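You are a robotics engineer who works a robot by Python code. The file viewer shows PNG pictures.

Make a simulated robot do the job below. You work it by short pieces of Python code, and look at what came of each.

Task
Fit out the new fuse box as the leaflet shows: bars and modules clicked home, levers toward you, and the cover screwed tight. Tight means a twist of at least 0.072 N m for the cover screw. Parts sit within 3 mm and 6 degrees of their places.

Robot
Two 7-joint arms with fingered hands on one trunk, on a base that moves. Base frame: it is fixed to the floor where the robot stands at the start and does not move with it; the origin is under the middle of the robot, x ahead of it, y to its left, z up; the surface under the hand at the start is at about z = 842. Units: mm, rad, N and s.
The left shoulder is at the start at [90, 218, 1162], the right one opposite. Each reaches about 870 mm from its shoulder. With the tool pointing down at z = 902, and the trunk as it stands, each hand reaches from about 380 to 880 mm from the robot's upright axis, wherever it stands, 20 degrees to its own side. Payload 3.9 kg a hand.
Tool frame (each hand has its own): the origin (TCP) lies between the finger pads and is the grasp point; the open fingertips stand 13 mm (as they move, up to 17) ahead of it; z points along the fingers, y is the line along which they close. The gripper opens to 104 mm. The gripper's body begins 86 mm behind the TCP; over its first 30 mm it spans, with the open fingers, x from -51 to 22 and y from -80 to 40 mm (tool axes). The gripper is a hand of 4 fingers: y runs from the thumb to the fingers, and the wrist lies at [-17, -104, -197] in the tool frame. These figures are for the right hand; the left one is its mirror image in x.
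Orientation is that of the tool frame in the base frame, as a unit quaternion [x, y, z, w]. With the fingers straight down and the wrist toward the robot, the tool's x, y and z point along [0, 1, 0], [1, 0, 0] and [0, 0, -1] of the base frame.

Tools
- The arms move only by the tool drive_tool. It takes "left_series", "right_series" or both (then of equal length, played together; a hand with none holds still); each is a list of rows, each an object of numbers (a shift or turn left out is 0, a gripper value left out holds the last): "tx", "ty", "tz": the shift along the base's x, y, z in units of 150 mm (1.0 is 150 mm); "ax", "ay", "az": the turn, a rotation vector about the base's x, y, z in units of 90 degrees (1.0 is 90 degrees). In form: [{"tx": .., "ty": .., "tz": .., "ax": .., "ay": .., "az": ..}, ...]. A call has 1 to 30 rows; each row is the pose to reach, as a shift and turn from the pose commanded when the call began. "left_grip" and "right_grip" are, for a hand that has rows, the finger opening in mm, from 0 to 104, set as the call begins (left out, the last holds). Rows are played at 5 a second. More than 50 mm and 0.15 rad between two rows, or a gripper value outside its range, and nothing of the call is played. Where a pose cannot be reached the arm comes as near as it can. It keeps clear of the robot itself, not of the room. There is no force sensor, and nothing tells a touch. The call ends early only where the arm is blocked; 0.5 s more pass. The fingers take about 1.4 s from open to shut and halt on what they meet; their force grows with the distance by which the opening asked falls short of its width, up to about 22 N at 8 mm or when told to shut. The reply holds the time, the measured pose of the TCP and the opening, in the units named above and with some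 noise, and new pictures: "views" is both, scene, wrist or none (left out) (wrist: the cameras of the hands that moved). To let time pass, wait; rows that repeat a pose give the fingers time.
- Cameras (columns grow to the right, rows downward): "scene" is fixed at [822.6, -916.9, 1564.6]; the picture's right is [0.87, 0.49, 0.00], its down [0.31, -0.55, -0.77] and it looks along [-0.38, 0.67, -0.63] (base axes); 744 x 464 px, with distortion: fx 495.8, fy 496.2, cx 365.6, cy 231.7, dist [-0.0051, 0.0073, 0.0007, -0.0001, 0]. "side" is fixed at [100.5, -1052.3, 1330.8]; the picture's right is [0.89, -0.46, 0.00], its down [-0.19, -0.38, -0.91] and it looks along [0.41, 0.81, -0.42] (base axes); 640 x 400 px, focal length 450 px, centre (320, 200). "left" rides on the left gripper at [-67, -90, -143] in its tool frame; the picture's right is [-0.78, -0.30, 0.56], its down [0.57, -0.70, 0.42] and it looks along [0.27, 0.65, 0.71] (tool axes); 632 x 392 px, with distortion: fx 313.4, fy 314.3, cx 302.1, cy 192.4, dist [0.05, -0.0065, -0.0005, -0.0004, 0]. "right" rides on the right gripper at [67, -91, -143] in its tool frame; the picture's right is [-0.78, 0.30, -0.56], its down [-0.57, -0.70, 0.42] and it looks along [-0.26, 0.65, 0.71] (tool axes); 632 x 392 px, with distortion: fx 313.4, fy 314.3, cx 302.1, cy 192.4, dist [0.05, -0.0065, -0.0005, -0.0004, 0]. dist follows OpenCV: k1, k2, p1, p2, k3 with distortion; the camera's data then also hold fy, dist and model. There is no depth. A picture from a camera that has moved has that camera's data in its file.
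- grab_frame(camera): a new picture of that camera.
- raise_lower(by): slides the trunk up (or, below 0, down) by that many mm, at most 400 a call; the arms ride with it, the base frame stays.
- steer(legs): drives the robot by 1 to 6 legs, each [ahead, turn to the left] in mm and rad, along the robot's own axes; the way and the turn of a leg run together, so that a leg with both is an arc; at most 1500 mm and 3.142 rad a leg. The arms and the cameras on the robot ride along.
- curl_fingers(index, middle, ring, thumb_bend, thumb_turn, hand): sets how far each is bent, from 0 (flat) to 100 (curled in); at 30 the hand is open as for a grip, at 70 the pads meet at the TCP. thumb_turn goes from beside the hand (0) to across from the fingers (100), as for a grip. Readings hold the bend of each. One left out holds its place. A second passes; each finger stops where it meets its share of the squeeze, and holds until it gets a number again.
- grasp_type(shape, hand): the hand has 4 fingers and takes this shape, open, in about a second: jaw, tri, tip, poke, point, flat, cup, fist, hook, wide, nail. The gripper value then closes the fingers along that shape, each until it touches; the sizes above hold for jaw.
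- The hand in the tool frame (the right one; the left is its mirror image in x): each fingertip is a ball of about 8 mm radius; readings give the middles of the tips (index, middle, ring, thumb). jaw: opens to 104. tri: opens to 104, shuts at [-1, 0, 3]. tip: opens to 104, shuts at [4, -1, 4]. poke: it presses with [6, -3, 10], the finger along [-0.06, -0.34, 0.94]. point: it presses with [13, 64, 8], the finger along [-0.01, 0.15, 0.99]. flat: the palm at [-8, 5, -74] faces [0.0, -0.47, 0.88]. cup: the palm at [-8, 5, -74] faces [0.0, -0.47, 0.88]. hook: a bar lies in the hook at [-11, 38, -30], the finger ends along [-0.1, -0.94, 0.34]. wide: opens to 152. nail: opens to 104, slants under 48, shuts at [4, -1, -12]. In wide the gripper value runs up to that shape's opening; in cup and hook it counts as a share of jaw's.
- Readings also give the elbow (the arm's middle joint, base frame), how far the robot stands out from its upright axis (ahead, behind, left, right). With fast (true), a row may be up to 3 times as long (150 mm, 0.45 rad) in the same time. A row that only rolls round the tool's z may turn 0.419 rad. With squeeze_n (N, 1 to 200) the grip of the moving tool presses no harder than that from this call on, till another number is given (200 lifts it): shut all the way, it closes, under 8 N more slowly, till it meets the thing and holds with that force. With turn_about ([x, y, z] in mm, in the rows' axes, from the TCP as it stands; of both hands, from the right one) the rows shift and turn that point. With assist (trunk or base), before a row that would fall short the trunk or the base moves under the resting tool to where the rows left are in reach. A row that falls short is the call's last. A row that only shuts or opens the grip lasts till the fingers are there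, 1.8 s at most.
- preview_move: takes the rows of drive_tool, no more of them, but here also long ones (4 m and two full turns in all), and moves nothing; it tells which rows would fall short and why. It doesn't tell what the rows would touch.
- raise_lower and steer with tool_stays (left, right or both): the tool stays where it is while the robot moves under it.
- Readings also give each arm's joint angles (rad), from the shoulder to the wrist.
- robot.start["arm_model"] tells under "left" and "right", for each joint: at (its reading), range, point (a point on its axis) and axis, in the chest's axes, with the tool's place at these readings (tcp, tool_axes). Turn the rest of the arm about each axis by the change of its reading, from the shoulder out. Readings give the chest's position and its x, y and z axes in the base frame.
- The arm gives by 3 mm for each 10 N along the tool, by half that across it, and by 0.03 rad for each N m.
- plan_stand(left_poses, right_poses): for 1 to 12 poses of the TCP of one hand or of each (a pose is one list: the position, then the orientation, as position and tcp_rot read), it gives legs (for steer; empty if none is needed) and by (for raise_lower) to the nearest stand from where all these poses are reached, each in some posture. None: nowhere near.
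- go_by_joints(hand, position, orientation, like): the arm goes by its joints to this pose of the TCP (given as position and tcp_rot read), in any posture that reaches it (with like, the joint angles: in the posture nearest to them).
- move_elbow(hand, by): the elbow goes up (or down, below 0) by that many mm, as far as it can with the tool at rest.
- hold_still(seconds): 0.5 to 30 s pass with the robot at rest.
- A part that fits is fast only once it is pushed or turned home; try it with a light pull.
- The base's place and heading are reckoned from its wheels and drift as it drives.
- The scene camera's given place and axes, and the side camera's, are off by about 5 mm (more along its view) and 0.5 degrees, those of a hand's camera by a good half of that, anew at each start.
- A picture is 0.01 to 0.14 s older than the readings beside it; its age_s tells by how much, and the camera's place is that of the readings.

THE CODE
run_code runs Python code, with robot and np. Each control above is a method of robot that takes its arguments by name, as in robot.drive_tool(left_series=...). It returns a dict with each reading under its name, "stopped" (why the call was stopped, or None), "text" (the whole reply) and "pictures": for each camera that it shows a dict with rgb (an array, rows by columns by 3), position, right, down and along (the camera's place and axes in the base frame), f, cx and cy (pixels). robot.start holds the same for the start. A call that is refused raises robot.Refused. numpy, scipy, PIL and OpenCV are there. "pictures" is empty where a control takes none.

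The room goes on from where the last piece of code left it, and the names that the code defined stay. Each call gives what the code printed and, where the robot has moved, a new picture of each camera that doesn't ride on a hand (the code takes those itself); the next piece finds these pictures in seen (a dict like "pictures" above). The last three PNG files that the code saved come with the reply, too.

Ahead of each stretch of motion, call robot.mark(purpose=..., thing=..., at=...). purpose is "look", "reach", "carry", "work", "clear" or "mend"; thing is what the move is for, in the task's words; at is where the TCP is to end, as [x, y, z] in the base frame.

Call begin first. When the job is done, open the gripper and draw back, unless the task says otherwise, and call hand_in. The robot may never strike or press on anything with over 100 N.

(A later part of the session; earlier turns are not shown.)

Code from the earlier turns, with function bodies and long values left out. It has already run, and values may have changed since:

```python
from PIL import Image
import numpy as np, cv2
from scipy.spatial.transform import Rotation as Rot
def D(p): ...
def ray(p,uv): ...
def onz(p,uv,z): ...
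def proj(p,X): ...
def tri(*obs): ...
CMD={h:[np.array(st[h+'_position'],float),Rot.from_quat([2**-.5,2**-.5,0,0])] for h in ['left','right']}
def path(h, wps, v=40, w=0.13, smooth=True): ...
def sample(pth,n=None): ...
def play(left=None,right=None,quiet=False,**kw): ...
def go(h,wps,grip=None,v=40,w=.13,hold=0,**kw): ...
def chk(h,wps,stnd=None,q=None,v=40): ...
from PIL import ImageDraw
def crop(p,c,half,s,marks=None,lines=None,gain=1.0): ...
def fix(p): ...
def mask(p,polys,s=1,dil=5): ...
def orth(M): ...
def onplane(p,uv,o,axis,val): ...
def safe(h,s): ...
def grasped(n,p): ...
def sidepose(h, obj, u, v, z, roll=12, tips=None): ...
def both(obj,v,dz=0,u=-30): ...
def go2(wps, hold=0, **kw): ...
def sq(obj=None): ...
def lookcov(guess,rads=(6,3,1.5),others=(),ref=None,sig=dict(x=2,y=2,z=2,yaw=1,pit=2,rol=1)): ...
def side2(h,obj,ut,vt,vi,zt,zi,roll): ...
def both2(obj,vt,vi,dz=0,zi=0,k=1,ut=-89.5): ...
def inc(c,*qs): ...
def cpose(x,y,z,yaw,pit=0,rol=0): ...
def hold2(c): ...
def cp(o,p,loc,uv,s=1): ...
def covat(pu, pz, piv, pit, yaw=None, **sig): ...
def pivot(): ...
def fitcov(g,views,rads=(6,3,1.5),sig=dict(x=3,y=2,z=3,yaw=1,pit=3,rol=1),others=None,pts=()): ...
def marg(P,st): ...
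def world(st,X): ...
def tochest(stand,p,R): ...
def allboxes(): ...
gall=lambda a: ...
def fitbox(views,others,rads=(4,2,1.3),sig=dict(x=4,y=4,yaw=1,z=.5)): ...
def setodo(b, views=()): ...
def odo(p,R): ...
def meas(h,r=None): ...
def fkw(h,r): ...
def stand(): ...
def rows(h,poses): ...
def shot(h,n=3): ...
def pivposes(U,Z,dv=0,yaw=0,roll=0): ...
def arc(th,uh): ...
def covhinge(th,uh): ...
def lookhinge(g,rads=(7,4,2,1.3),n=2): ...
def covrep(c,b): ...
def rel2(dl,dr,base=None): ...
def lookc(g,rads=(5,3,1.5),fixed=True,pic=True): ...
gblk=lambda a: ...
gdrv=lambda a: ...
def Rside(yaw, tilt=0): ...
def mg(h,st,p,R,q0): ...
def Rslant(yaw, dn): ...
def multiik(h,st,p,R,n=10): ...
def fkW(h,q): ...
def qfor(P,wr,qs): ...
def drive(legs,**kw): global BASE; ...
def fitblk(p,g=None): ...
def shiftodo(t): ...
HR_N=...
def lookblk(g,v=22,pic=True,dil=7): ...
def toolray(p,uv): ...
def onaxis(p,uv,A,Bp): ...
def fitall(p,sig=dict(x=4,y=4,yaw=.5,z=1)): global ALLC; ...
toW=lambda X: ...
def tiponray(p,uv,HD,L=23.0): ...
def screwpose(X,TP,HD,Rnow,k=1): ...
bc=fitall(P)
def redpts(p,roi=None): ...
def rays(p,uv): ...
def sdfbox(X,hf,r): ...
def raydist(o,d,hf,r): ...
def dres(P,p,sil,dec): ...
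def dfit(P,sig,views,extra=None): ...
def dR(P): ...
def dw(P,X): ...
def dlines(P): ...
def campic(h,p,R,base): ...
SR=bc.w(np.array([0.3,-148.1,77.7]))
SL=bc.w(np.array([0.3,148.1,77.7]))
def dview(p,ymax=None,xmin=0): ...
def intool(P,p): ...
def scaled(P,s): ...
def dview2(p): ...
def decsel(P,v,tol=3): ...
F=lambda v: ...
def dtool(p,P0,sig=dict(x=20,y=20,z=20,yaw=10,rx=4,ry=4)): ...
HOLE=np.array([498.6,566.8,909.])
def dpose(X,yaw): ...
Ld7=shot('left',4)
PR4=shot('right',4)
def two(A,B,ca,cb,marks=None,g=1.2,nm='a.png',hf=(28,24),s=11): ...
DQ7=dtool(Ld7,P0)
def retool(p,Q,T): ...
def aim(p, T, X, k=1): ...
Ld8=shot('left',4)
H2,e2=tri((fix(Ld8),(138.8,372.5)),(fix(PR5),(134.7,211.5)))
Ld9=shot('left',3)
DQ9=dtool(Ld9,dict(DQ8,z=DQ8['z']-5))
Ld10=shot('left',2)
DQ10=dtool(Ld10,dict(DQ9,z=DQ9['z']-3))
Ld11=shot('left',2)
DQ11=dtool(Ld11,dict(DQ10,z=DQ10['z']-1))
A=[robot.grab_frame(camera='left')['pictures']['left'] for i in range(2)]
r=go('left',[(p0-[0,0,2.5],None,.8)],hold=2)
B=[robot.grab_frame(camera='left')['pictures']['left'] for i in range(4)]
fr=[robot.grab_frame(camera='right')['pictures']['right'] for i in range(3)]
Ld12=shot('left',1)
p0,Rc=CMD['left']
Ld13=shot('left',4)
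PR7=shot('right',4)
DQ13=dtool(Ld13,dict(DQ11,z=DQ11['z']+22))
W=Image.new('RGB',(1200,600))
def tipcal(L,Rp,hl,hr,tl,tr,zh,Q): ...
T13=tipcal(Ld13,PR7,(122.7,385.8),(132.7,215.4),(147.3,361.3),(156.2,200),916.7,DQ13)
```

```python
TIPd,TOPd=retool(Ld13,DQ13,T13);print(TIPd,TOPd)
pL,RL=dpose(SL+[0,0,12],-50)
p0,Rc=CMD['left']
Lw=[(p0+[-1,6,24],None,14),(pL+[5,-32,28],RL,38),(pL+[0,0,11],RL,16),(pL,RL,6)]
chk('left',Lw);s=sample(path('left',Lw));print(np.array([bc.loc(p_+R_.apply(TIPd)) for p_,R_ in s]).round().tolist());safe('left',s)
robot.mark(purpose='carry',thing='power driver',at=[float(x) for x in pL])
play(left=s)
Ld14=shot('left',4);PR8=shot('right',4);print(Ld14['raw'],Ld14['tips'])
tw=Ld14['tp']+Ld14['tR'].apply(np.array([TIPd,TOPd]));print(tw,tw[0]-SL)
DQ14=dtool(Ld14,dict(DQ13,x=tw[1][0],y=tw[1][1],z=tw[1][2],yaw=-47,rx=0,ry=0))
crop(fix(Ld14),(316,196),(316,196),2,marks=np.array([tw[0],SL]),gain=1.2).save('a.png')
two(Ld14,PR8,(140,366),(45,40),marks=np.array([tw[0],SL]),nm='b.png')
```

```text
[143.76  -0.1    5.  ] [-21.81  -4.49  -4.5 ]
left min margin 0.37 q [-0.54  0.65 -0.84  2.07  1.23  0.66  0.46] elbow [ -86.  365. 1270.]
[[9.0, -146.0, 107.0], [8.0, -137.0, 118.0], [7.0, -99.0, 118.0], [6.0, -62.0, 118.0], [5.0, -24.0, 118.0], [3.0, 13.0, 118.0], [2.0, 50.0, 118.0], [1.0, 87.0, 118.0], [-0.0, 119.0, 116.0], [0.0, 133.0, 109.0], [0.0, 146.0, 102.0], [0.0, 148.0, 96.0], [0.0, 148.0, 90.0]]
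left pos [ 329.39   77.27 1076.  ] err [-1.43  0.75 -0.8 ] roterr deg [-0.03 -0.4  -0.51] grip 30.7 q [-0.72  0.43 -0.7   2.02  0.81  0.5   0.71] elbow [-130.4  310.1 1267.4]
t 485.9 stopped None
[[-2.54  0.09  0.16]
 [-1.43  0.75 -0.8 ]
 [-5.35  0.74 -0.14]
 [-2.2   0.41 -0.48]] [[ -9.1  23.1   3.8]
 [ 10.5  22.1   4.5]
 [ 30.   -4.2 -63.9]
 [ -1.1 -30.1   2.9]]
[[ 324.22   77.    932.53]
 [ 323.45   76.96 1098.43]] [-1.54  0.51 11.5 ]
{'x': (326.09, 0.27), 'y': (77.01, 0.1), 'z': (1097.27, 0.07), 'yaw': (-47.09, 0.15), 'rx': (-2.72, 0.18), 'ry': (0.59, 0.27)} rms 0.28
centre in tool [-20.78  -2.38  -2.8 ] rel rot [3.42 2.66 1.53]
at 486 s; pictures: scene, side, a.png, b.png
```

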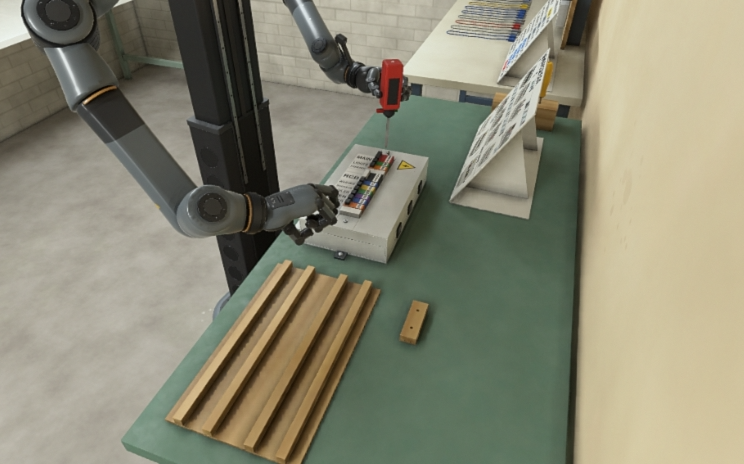

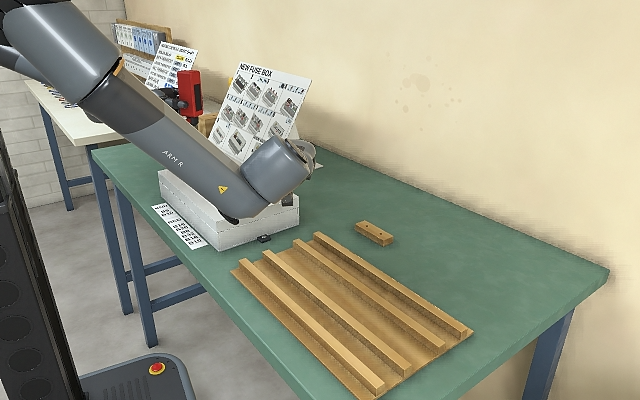

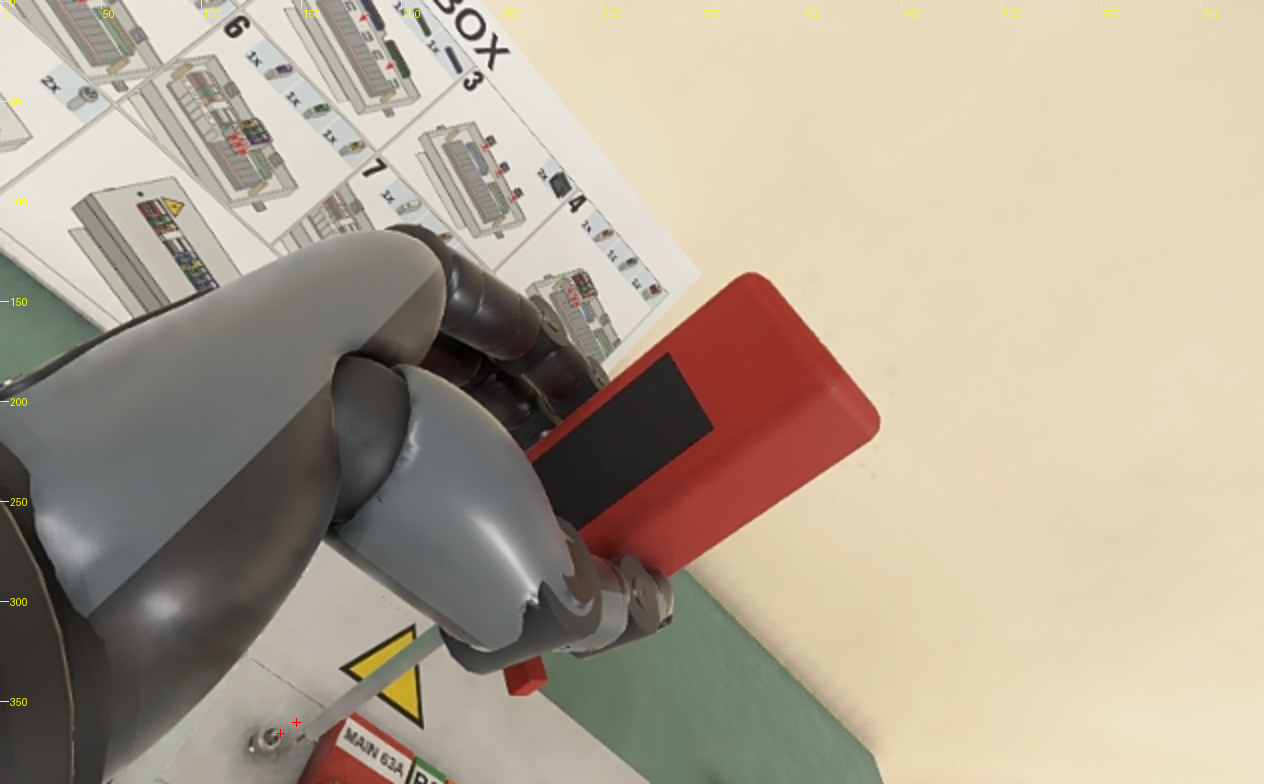

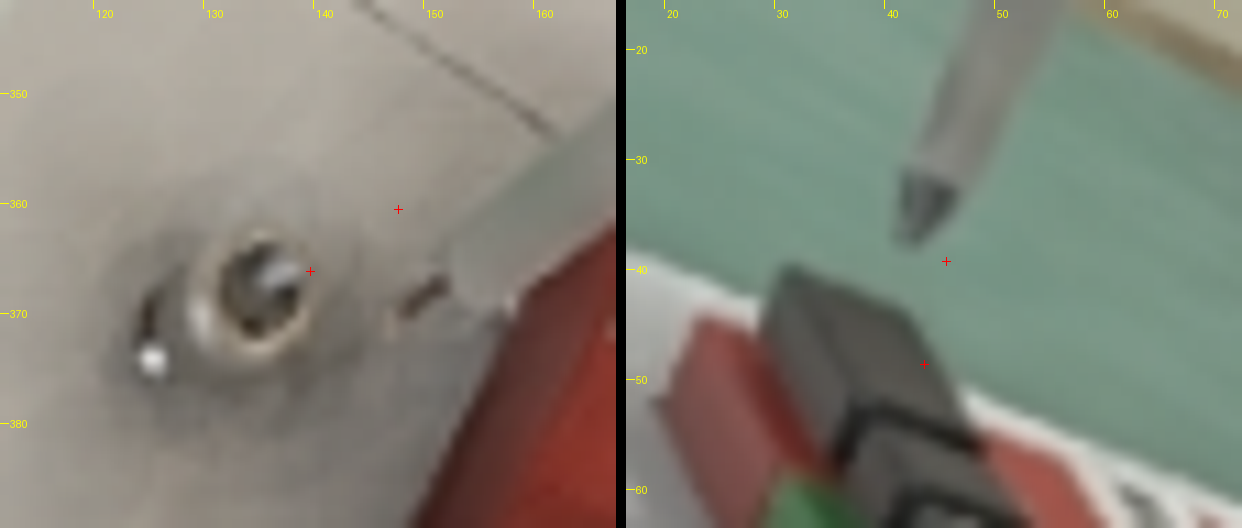

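```python
HLD=[(0,190),(200,105),(290,130),(385,130),(450,215),(340,295),(330,330),(275,352),(215,325),(160,372),(145,372),(215,310),(165,275),(110,350),(55,392),(0,392)]
mask(Ld14,[np.array(HLD)*2],2,5)
mask(PR8,[HR_N,np.array([(30,0),(130,0),(130,10),(60,45),(35,45)])*2],2,9)
bL=fitall(Ld14);bRr=fitall(PR8)
fl,fr_=fix(Ld14),fix(PR8)
print('head via box fit',onplane(Ld14,(135.2,368.2),bL,2,77.7),onplane(Ld14,(135.2,368.2),bL,1,148.1),onplane(Ld14,(135.2,368.2),bL,0,.3))
def lray(f,uv,b): o,d=ray(f,uv);return b.loc(o),b.T()[1].T@d
rs=[lray(fl,(147.3,371),bL),lray(fr_,(42.2,37.6),bRr)];A=sum(np.eye(3)-np.outer(d,d) for o,d in rs);Tb=np.linalg.solve(A,sum((np.eye(3)-np.outer(d,d))@o for o,d in rs))
print('tip box',Tb,[np.linalg.norm(np.cross(Tb-o,d)).round(2) for o,d in rs],'depth',(Tb-rs[0][0])@rs[0][1])
Tm=dw(DQ14,[0,0,-165.9]);o,d=ray(fl,(147.3,371));print('model',bL.loc(Tm),proj(fl,Tm),(Tm-o)@d)
print('kin head',onz(fl,(135.2,368.2),921),'tip',o+d*((Tm-o)@d-2.9))
def blines(b):
    L=[]
    for B in b.boxes():
        for i in range(3):
            for s in(0,1):
                for t in(0,1):
                    a=np.zeros(3);a[i]=B[i,0];a[(i+1)%3]=B[(i+1)%3,s];a[(i+2)%3]=B[(i+2)%3,t];c=a.copy();c[i]=B[i,1]
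                    if a[2]>68 and c[2]>68: L.append((b.w(a),b.w(c)))
    return L
im=crop(fl,(200,340),(110,52),5,gain=1.2);dd=ImageDraw.Draw(im)
for ob in bL.obs:
    for u in ob['uv']: x,y=(u[0]-90+.5)*5,(u[1]-288+.5)*5;dd.ellipse([x-2,y-2,x+2,y+2],fill=(0,255,255))
im.save('a.png')
```

```text
bc x=351.04 y=-67.09 z=841.68 yaw=8.92 {'x': 0.9, 'y': 0.4, 'yaw': 0.18, 'z': 0.87} rms 0.48
bc x=350.38 y=-70.63 z=844.27 yaw=10.01 {'x': 0.08, 'y': 0.17, 'yaw': 0.04, 'z': 0.1} rms 0.42
head via box fit [ -4.42 147.39  77.7 ] [ -5.85 148.1   79.99] [  0.3  145.05  70.17]
tip box [ -7.06 142.2   89.71] [np.float64(1.77), np.float64(1.77)] depth 278.08049168653145
model [ -9.78 143.25  89.89] [[146.31 371.31]] 276.2401957225803
kin head [322.74  78.18 921.  ] tip [317.93  73.14 934.24]
at 486 s; pictures: a.png
```

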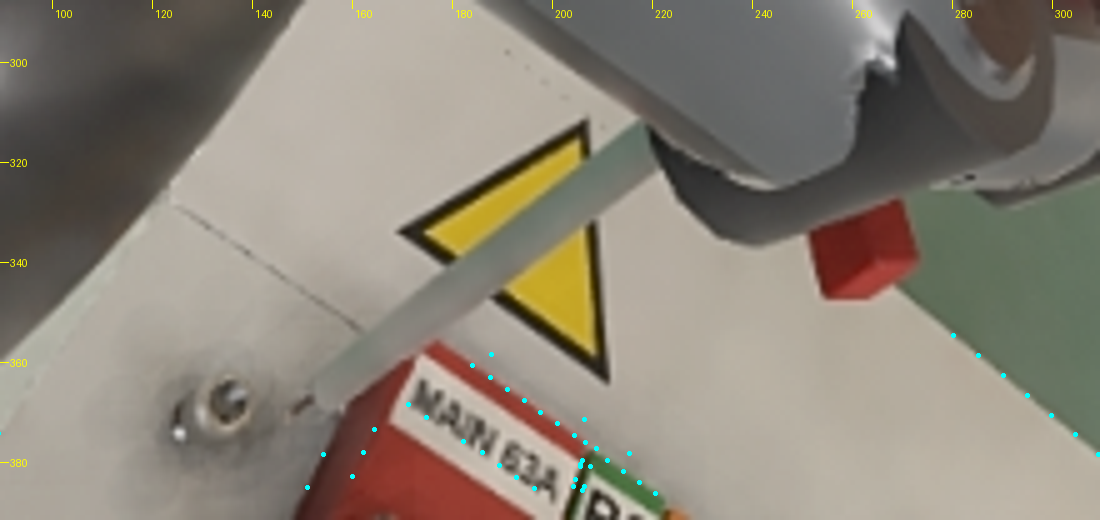

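```python
def reltip(L,Rp,b,hl,tl,tr,dep):
    fl=fix(L);Rb=b.T()[1].T;dh=Rb@ray(fl,hl)[1];dt=Rb@ray(fl,tl)[1];o2,d2=lray(fix(Rp),tr,b);Hh=np.array([.3,148.1,77.7])
    M=np.eye(3)-np.outer(d2,d2);c=M@(Hh+dt*dep-o2);a=M@dh;s=(a@c)/(a@a);T=Hh-dh*s+dt*dep
    print('head depth',s.round(1),'tip-head (box)',(T-Hh).round(2),'world',(b.T()[1]@(T-Hh)).round(2),'miss',(M@(T-o2)).round(2));return b.T()[1]@(T-Hh)
rel=reltip(Ld14,PR8,bRr,(135.2,368.2),(147.3,371),(42.2,37.6),273.3)
o,d=ray(fl,(135.2,368.2));print('kin head depth',(onz(fl,(135.2,368.2),921)-o)@d)
# same check on the right screw
o,d=ray(fix(PR8),(132.7,215.4));print('right head in box fit',onplane(PR8,(132.7,215.4),bRr,2,72.3),onplane(PR8,(132.7,215.4),bRr,1,-148.1))
print(onplane(PR4,(134.7,211.5),bRr,1,-148.1))
crop(fr_,(60,60),(50,40),10,marks=bRr.w(np.array([[.3,148.1,77.7],[.3,148.1,89.7]])),gain=1.2).save('a.png')
```

```text
head depth 285.0 tip-head (box) [-5.22 -4.32 12.61] world [-4.39 -5.17 12.61] miss [ 0.18 -0.02  0.12]
kin head depth 285.84182137901917
right head in box fit [   0.41 -148.13   72.3 ] [   0.43 -148.1    72.28]
[   0.05 -148.1    76.74]
at 486 s; pictures: a.png
```

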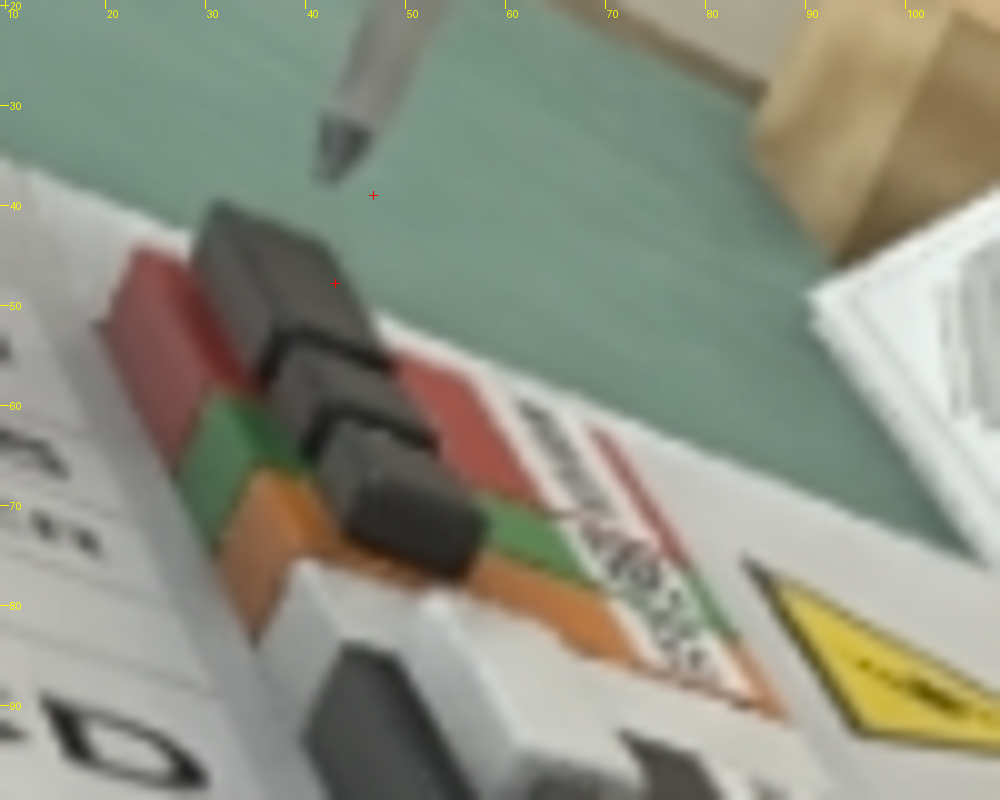

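```python
o,d=ray(fl,(147.3,371));T14=o+d*273.3;rel=np.array([-4.55,-5.1,12.8])
TIPd,TOPd=retool(Ld14,DQ14,T14);print(TIPd,TOPd)
p1,R1=aim(Ld14,T14,T14-rel+[0,0,3.0]);print(p1)
robot.mark(purpose='carry',thing='power driver',at=[float(x) for x in p1])
go('left',[(p1+[0,0,4.5],R1,3),(p1,R1,2.3)])
Ld15=shot('left',4);PR9=shot('right',4);print(Ld15['raw'],Ld15['tips'])
two(Ld15,PR9,(146,368),(46,42),hf=(20,17),s=15)
DQ15=dtool(Ld15,dict(DQ14,z=DQ14['z']-10,rx=0,ry=0,x=DQ14['x']-3));print(proj(fix(Ld15),dw(DQ15,[0,0,-165.9])))
```

```text
[142.25  -7.46   3.89] [-23.41  -3.27  -3.93]
[ 329.43   78.11 1067.37]
left pos [ 328.09   77.98 1067.1 ] err [-1.34 -0.13 -0.27] roterr deg [-0.   -0.1  -0.51] grip 30.7 q [-0.68  0.45 -0.73  1.96  0.79  0.58  0.73] elbow [-118.   314.2 1261.1]
t 487.0 stopped None
[[-1.93 -0.38  0.05]
 [-1.34 -0.13 -0.27]
 [-4.54  0.64  1.41]
 [-1.56  0.01  0.42]] [[ -9.1  23.1   3.8]
 [ 10.5  22.1   4.5]
 [ 30.   -4.2 -63.9]
 [ -1.1 -30.1   2.9]]
{'x': (324.49, 0.27), 'y': (77.71, 0.1), 'z': (1088.61, 0.08), 'yaw': (-47.12, 0.15), 'rx': (-0.16, 0.18), 'ry': (-0.03, 0.27)} rms 0.28
centre in tool [-20.77  -2.4   -2.82] rel rot [3.42 2.7  1.53]
[[146.46 371.38]]
at 487 s; pictures: scene, side, a.png
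```

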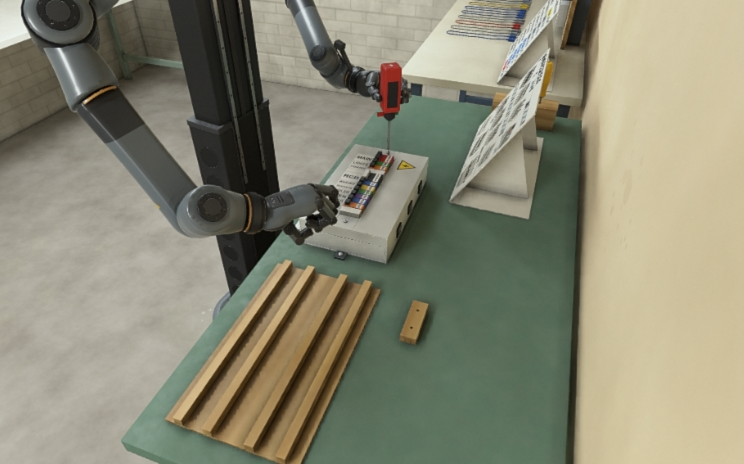

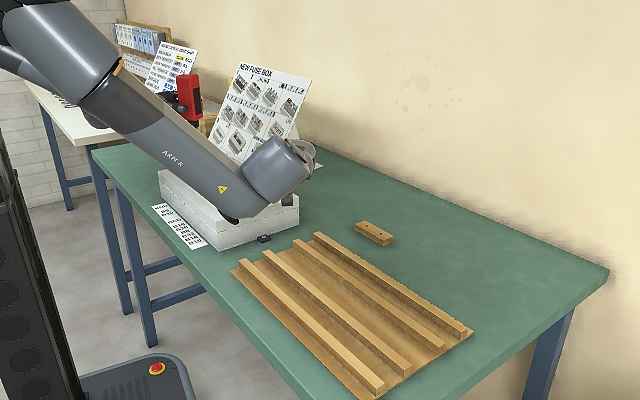

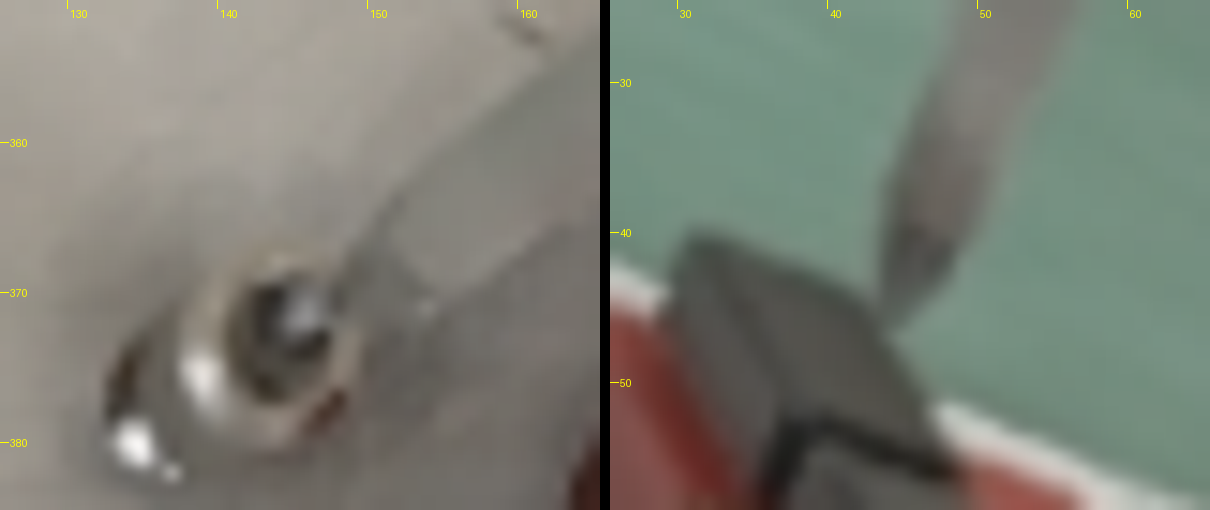

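```python
rel=reltip(Ld15,PR9,bRr,(144.4,373.2),(147.3,371),(43.8,46.6),273.3)
o,d=ray(fix(Ld15),(147.3,371));print('kin',o+d*273.3-onz(fix(Ld15),(144.4,373.2),921.3))
assert np.linalg.norm(rel[:2])<2
p0,Rc=CMD['left'];pS=p0-np.r_[rel[:2]*.8,0];zS=p0[2]-rel[2]
robot.mark(purpose='work',thing='cover screw',at=[float(pS[0]),float(pS[1]),float(zS-14)])
go('left',[(pS-[0,0,2],None,1.2),(np.r_[pS[:2],zS-7],None,1.0)])
Ld16=shot('left',1);print(Ld16['raw'],Ld16['tips'])
crop(Ld16,(146,368),(20,17),15,gain=1.2).save('a.png')
DQ16=dtool(Ld16,dict(DQ15,z=DQ15['z']-6))
```

```text
head depth 274.7 tip-head (box) [ 0.61 -0.31  2.31] world [ 0.65 -0.2   2.31] miss [ 0.57 -0.04  0.4 ]
kin [-0.65  0.2   4.08]
left pos [ 327.6    78.88 1059.9 ] err [-1.32  0.61  1.84] roterr deg [ 0.05 -0.58 -0.41] grip 31.6 q [-0.65  0.45 -0.74  1.92  0.78  0.61  0.74] elbow [-113.5  314.9 1263.1]
t 489.2 stopped None
[[-0.28  0.04  1.58]
 [-1.32  0.61  1.84]
 [-3.73  0.52  3.96]
 [-0.76  0.1   2.54]] [[ -9.1  23.1   3.8]
 [ 10.5  22.1   4.5]
 [ 30.   -4.2 -63.9]
 [ -0.4 -31.    2.7]]
{'x': (324.69, 0.27), 'y': (77.85, 0.1), 'z': (1082.26, 0.08), 'yaw': (-46.49, 0.15), 'rx': (-0.13, 0.18), 'ry': (0.12, 0.27)} rms 0.28
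centre in tool [-21.63  -2.35  -2.76] rel rot [3.85 2.32 1.91]
at 490 s; pictures: scene, side, a.png
```

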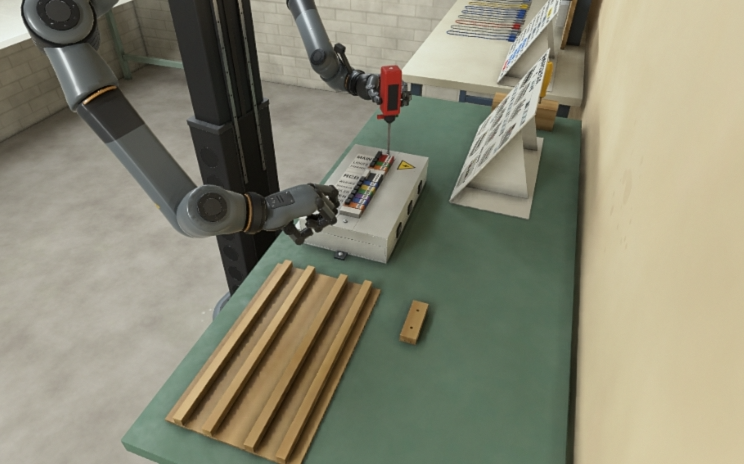

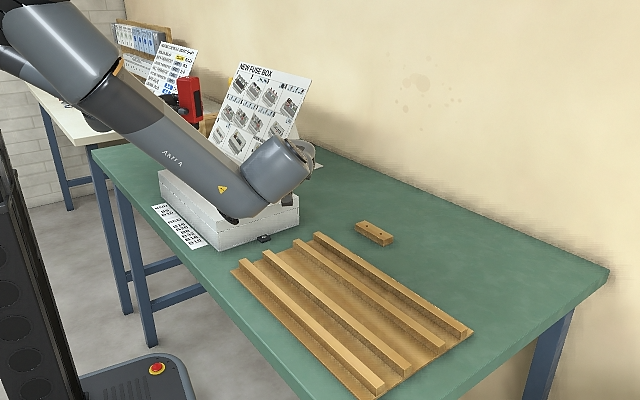

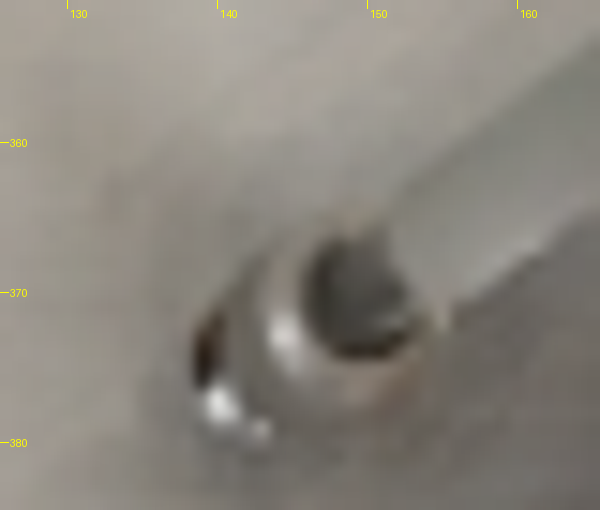

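```python
p0,Rc=CMD['left']
r=go('left',[(p0-[0,0,8.5],None,.36)],hold=4);print(r['left_fingertips'])
B=[robot.grab_frame(camera='left')['pictures']['left'] for i in range(5)]
Ld17=shot('left',1);print(Ld17['raw']);B.append(Ld17)
W=Image.new('RGB',(1200,800))
for i,f in enumerate(B): W.paste(crop(f,(148,370),(14,14),14,gain=1.2),(400*(i%3),400*(i//3)))
W.save('a.png')
for f in B:
    q=dict(Ld17,rgb=f['rgb']);DQ17=dtool(q,dict(DQ16,z=DQ16['z']-5))
```

```text
left pos [ 328.79   78.07 1055.5 ] err [-0.12 -0.19  5.94] roterr deg [-0.27 -0.7  -0.16] grip 32.3 q [-0.64  0.45 -0.75  1.9   0.78  0.62  0.75] elbow [-111.3  313.3 1258.5]
t 498.4 stopped None
[[-8.6, 21.7, 3.8], [10.8, 23.0, 2.6], [30.0, -4.2, -63.9], [1.0, -31.1, 2.5]]
[[-0.96 -0.07  5.18]
 [-0.12 -0.19  5.94]
 [-4.08  0.33  6.97]
 [-0.92 -0.13  5.64]]
{'x': (323.5, 0.26), 'y': (77.33, 0.1), 'z': (1077.85, 0.08), 'yaw': (-44.07, 0.15), 'rx': (0.14, 0.16), 'ry': (0.05, 0.26)} rms 0.25
centre in tool [-22.65  -3.36  -3.14] rel rot [6.04 2.08 1.52]
{'x': (323.33, 0.27), 'y': (77.31, 0.1), 'z': (1077.93, 0.08), 'yaw': (-43.43, 0.15), 'rx': (0.15, 0.16), 'ry': (-0.0, 0.26)} rms 0.25
centre in tool [-22.72  -3.5   -3.24] rel rot [6.69 2.13 1.53]
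{'x': (323.02, 0.27), 'y': (77.16, 0.1), 'z': (1078.03, 0.08), 'yaw': (-40.95, 0.15), 'rx': (0.36, 0.15), 'ry': (-0.22, 0.27)} rms 0.24
centre in tool [-22.83  -3.82  -3.33] rel rot [9.17 2.29 1.34]
{'x': (323.21, 0.27), 'y': (77.3, 0.1), 'z': (1077.87, 0.08), 'yaw': (-42.89, 0.15), 'rx': (0.48, 0.16), 'ry': (-0.21, 0.27)} rms 0.25
centre in tool [-22.66  -3.6   -3.31] rel rot [7.23 2.31 1.2 ]
{'x': (323.3, 0.26), 'y': (77.3, 0.1), 'z': (1078.18, 0.08), 'yaw': (-43.35, 0.15), 'rx': (0.2, 0.16), 'ry': (-0.03, 0.26)} rms 0.26
centre in tool [-22.98  -3.52  -3.26] rel rot [6.77 2.16 1.47]
{'x': (323.21, 0.27), 'y': (77.29, 0.1), 'z': (1077.98, 0.08), 'yaw': (-42.55, 0.15), 'rx': (0.55, 0.16), 'ry': (-0.34, 0.26)} rms 0.25
centre in tool [-22.77  -3.6   -3.3 ] rel rot [7.57 2.43 1.12]
at 500 s; pictures: scene, side, a.png
```

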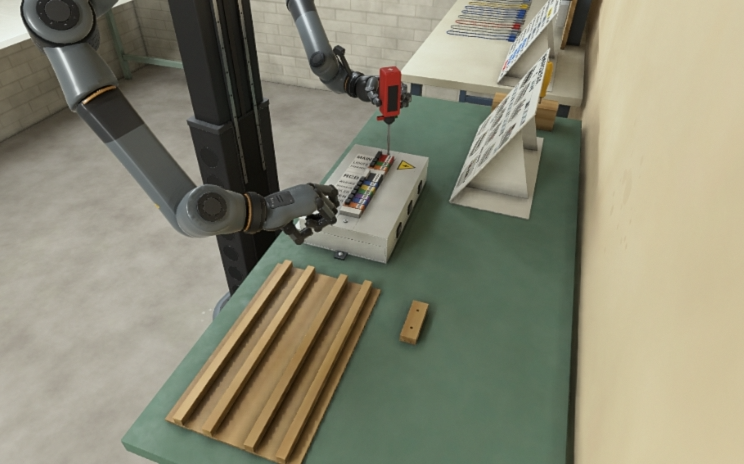

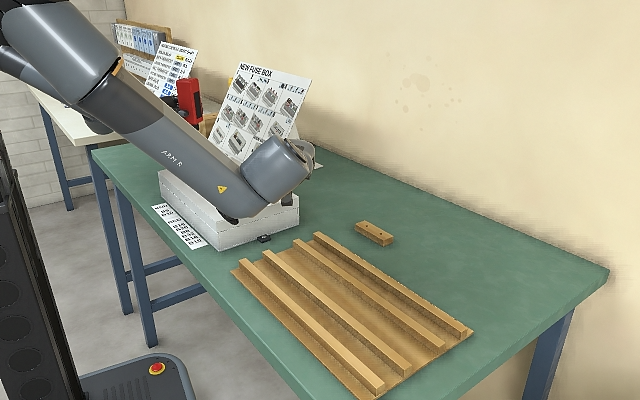

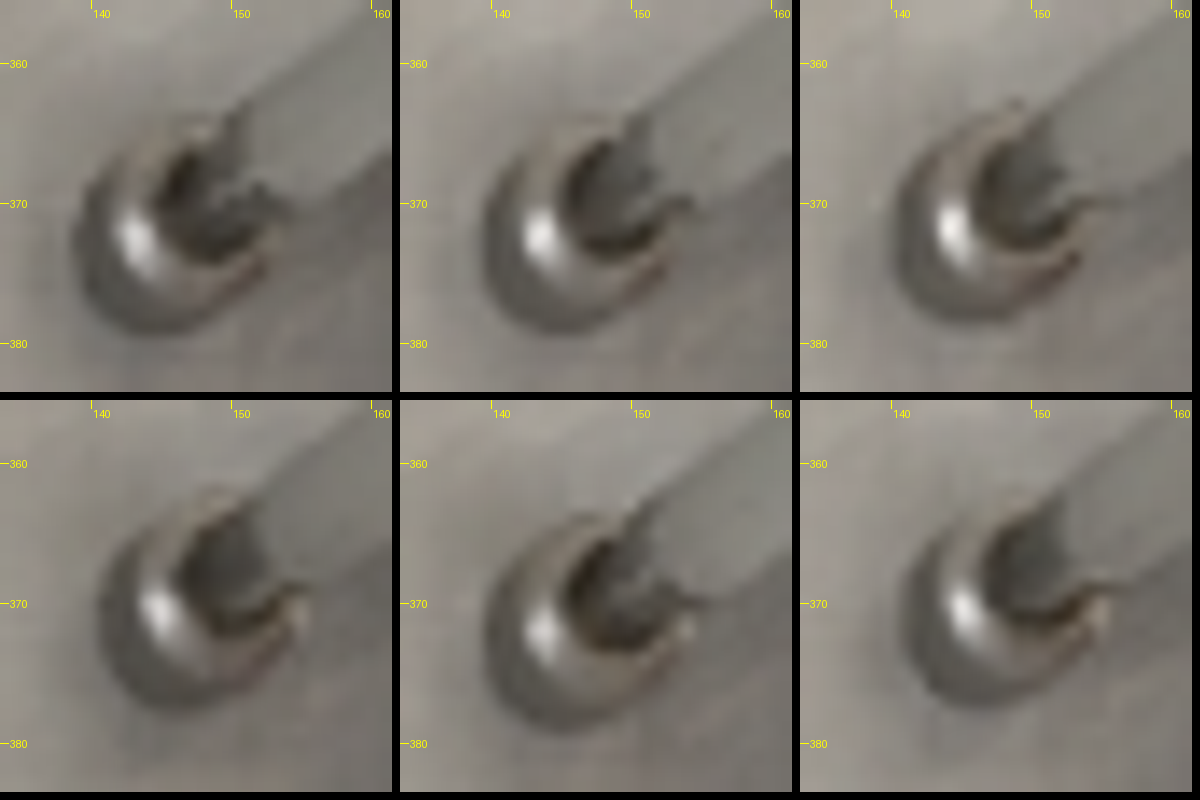

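```python
p0,Rc=CMD['left']
robot.mark(purpose='carry',thing='power driver',at=[float(x) for x in p0+[0,0,26]])
go('left',[(p0+[0,0,12],None,4),(p0+[0,0,26],None,7)])
Ld18=shot('left',4);PR10=shot('right',4);print(Ld18['raw'],Ld18['tips'])
DQ18=dtool(Ld18,dict(DQ17,z=DQ17['z']+20))
two(Ld18,PR10,(140,368),(48,40),marks=dw(DQ18,[[0,0,-165.9]]))
crop(Ld18,(300,250),(200,140),3,gain=1.3).save('b.png')
```

```text
left pos [ 327.6    78.18 1075.5 ] err [-1.32 -0.09 -0.06] roterr deg [ 0.11 -0.07 -0.4 ] grip 32.4 q [-0.7   0.45 -0.72  1.99  0.79  0.56  0.72] elbow [-130.7  315.3 1271.7]
t 501.6 stopped None
[[-2.11 -1.16  0.52]
 [-1.32 -0.09 -0.06]
 [-6.14 -0.15  0.29]
 [-2.69 -0.62 -0.7 ]] [[ -9.1  21.9   3.1]
 [ 10.8  23.    2.6]
 [ 30.   -4.2 -63.9]
 [  1.2 -30.5   2.8]]
{'x': (321.16, 0.26), 'y': (76.9, 0.1), 'z': (1096.33, 0.05), 'yaw': (-44.01, 0.15), 'rx': (2.15, 0.13), 'ry': (-1.29, 0.18)} rms 0.3
centre in tool [-21.41  -3.89  -3.7 ] rel rot [ 6.49  3.92 -0.73]
at 502 s; pictures: scene, side, a.png, b.png
```

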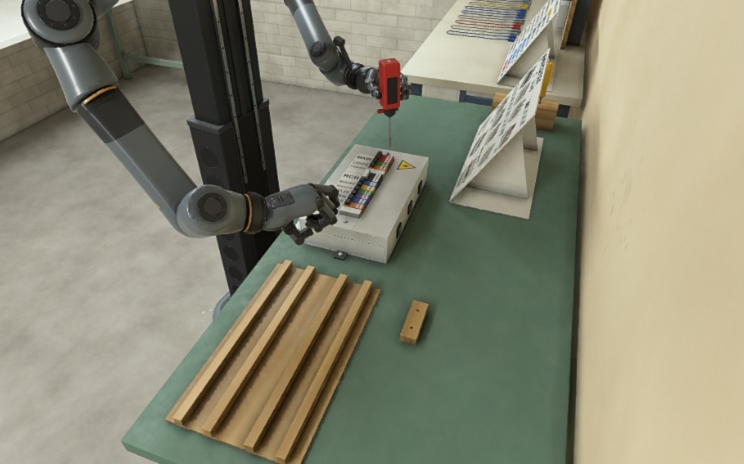

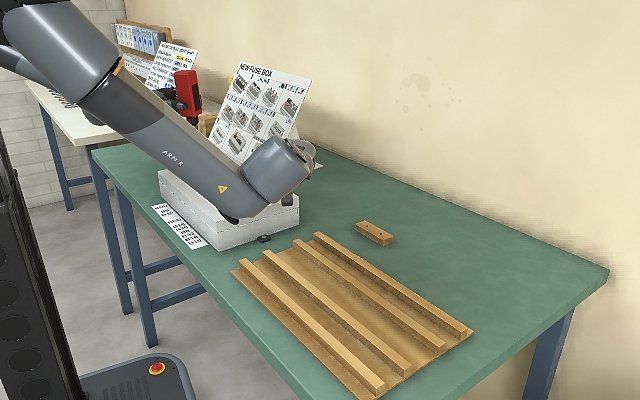

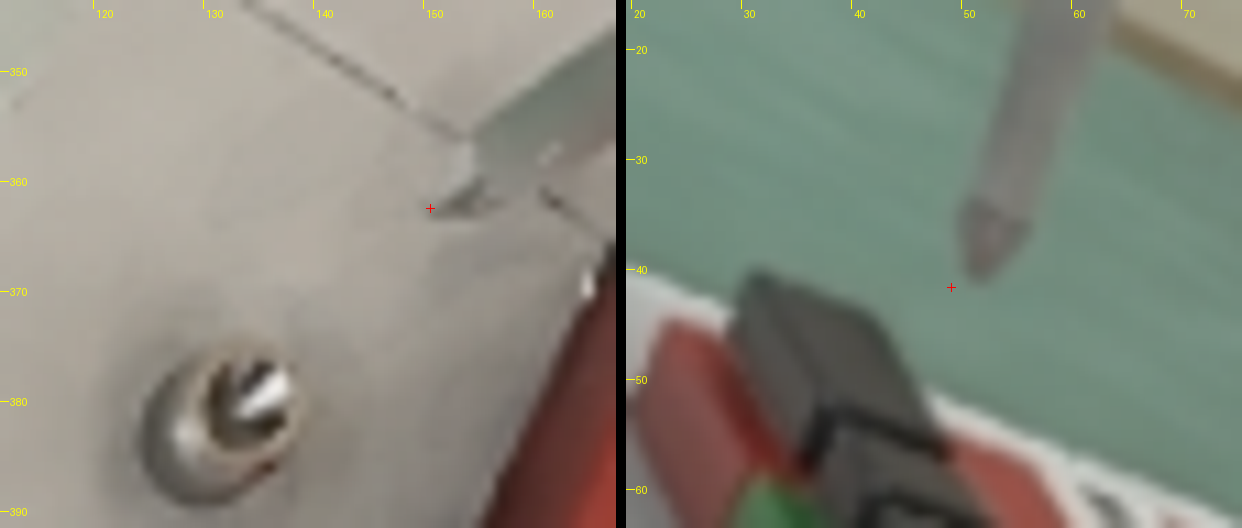

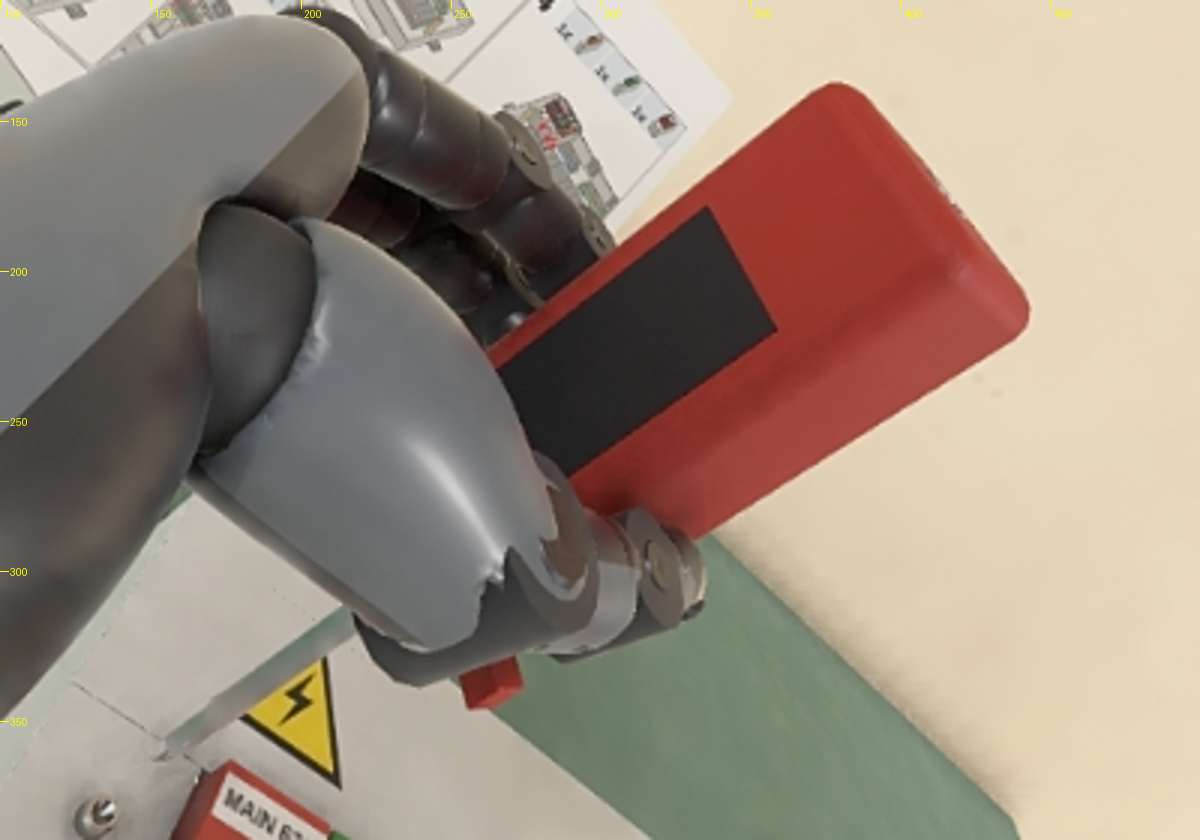

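```python
def camrot(p): return Rot.from_matrix(orth(np.array([p['right'],p['down'],p['along']]).T))
ref=camrot(Ld16)
for nm,p in[('15',Ld15),('16',Ld16)]+[('B',f) for f in B]+[('18',Ld18)]:
    w=(camrot(p)*ref.inv()).as_rotvec();print(nm,np.degrees(w).round(2),'Nm %.2f'%(w[2]/.03))
# the same from the far background in the pictures at the right screw
def farrot(a,b,roi):
    g=lambda p:cv2.cvtColor(p['rgb'],cv2.COLOR_RGB2GRAY);m=np.zeros(g(a).shape,np.uint8)
    for x0,y0,x1,y1 in roi: m[y0:y1,x0:x1]=255
    u=cv2.goodFeaturesToTrack(g(a),200,.01,4,mask=m);v,s,_=cv2.calcOpticalFlowPyrLK(g(a),g(b),u,None,winSize=(15,15));u,v=u[s[:,0]==1,0],v[s[:,0]==1,0]
    R,_=Rot.align_vectors(rays(a,u),rays(a,v));return R.as_rotvec(),len(u)
for nm,p in(('hover',Ld8),('running',Ld10),('end',Ld11),('end',Ld12),('lifted',Ld13)):
    w,n=farrot(Ld9,p,[(450,330,625,385),(590,20,628,320),(395,250,440,285)]);print(nm,np.degrees(w).round(2),n,'Nm %.2f'%(w[2]/.03))
```

```text
15 [-0.09  0.45 -0.18] Nm -0.11
16 [0. 0. 0.] Nm 0.00
B [-0.35 -0.2   0.64] Nm 0.37
B [-0.31 -0.2   0.53] Nm 0.31
B [-0.31 -0.18  0.53] Nm 0.31
B [-0.21 -0.03  0.42] Nm 0.25
B [-0.32 -0.1   0.62] Nm 0.36
B [-0.3  -0.05  0.24] Nm 0.14
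18 [ 0.03  0.49 -0.1 ] Nm -0.06
hover [-0.2   0.17 -0.1 ] 120 Nm -0.06
running [-0.03  0.57  0.  ] 116 Nm 0.00
end [-0.24  0.9   0.33] 116 Nm 0.19
end [0.38 0.33 0.28] 120 Nm 0.16
lifted [-0.84 -1.33 -0.27] 104 Nm -0.16
at 502 s; pictures: none, as the robot has not moved
```

```python
TIPd,TOPd=retool(Ld18,DQ18,dw(DQ18,[0,0,-164.5]));print(TIPd,TOPd)
pH,RH=dpose(HOLE+[0,0,10],3.5)
p0,Rc=CMD['left']
Lw=[(p0+[0,12,22],None,14),(np.array([372,290,1110.]),Rside(-30),40),(np.array([425,480,1105.]),Rside(-8),42),(pH+[-12,-12,20],RH,32),(pH+[0,0,8],RH,14),(pH,RH,7)]
chk('left',Lw);s=sample(path('left',Lw));print(np.array([(p_+R_.apply(TIPd)) for p_,R_ in s]).round().tolist());safe('left',s)
robot.mark(purpose='carry',thing='power driver',at=[float(x) for x in pH-[0,0,72]])
play(left=s)
Ld19=shot('left',4);print(Ld19['raw'],Ld19['tips'])
tw=Ld19['tp']+Ld19['tR'].apply(np.array([TIPd,TOPd]));print(tw,tw[0]-HOLE)
DQ19=dtool(Ld19,dict(DQ18,x=tw[1][0],y=tw[1][1],z=tw[1][2],yaw=9.5,rx=0,ry=0))
crop(fix(Ld19),(160,358),(45,33),12,marks=np.array([dw(DQ19,[0,0,-165.9]),HOLE]),gain=1.3).save('a.png')
crop(Ld19,(300,250),(200,140),3,gain=1.3).save('b.png')
```

```text
[142.69  -1.16   7.4 ] [-22.81  -3.91  -3.8 ]
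left min margin 0.39 q [-0.21  0.45  0.12  1.46  1.73  0.5   0.37] elbow [  17.  348. 1224.]
[[331.0, 86.0, 945.0], [332.0, 97.0, 955.0], [341.0, 134.0, 957.0], [350.0, 170.0, 960.0], [359.0, 207.0, 962.0], [368.0, 244.0, 965.0], [377.0, 281.0, 967.0], [388.0, 320.0, 966.0], [399.0, 360.0, 965.0], [410.0, 400.0, 964.0], [422.0, 440.0, 963.0], [433.0, 479.0, 962.0], [449.0, 502.0, 955.0], [465.0, 525.0, 948.0], [482.0, 548.0, 941.0], [492.0, 560.0, 933.0], [499.0, 567.0, 926.0], [499.0, 567.0, 919.0]]
left pos [ 499.29  572.16 1061.5 ] err [-1.33  1.7  -0.33] roterr deg [ 0.17  0.06 -0.3 ] grip 32.8 q [-0.2   0.28  0.3   1.48  1.54  0.34  0.37] elbow [  23.2  313.3 1209.3]
t 505.8 stopped None
[[-0.92  0.86 -0.02]
 [-1.33  1.7  -0.33]
 [-8.34  1.52  0.47]
 [-1.17  0.95  0.29]] [[ -9.3  21.    4.2]
 [ 10.8  23.    2.6]
 [ 30.   -4.2 -63.9]
 [ -1.2 -30.8   3.5]]
[[ 497.27  568.02  919.29]
 [ 497.42  567.72 1085.19]] [-1.33  1.22 10.29]
{'x': (497.1, 0.23), 'y': (568.94, 0.16), 'z': (1084.52, 0.05), 'yaw': (8.52, 0.15), 'rx': (-2.84, 0.13), 'ry': (-0.76, 0.18)} rms 0.27
centre in tool [-22.14  -2.67  -4.  ] rel rot [5.33 4.84 2.15]
at 506 s; pictures: scene, side, a.png, b.png
```

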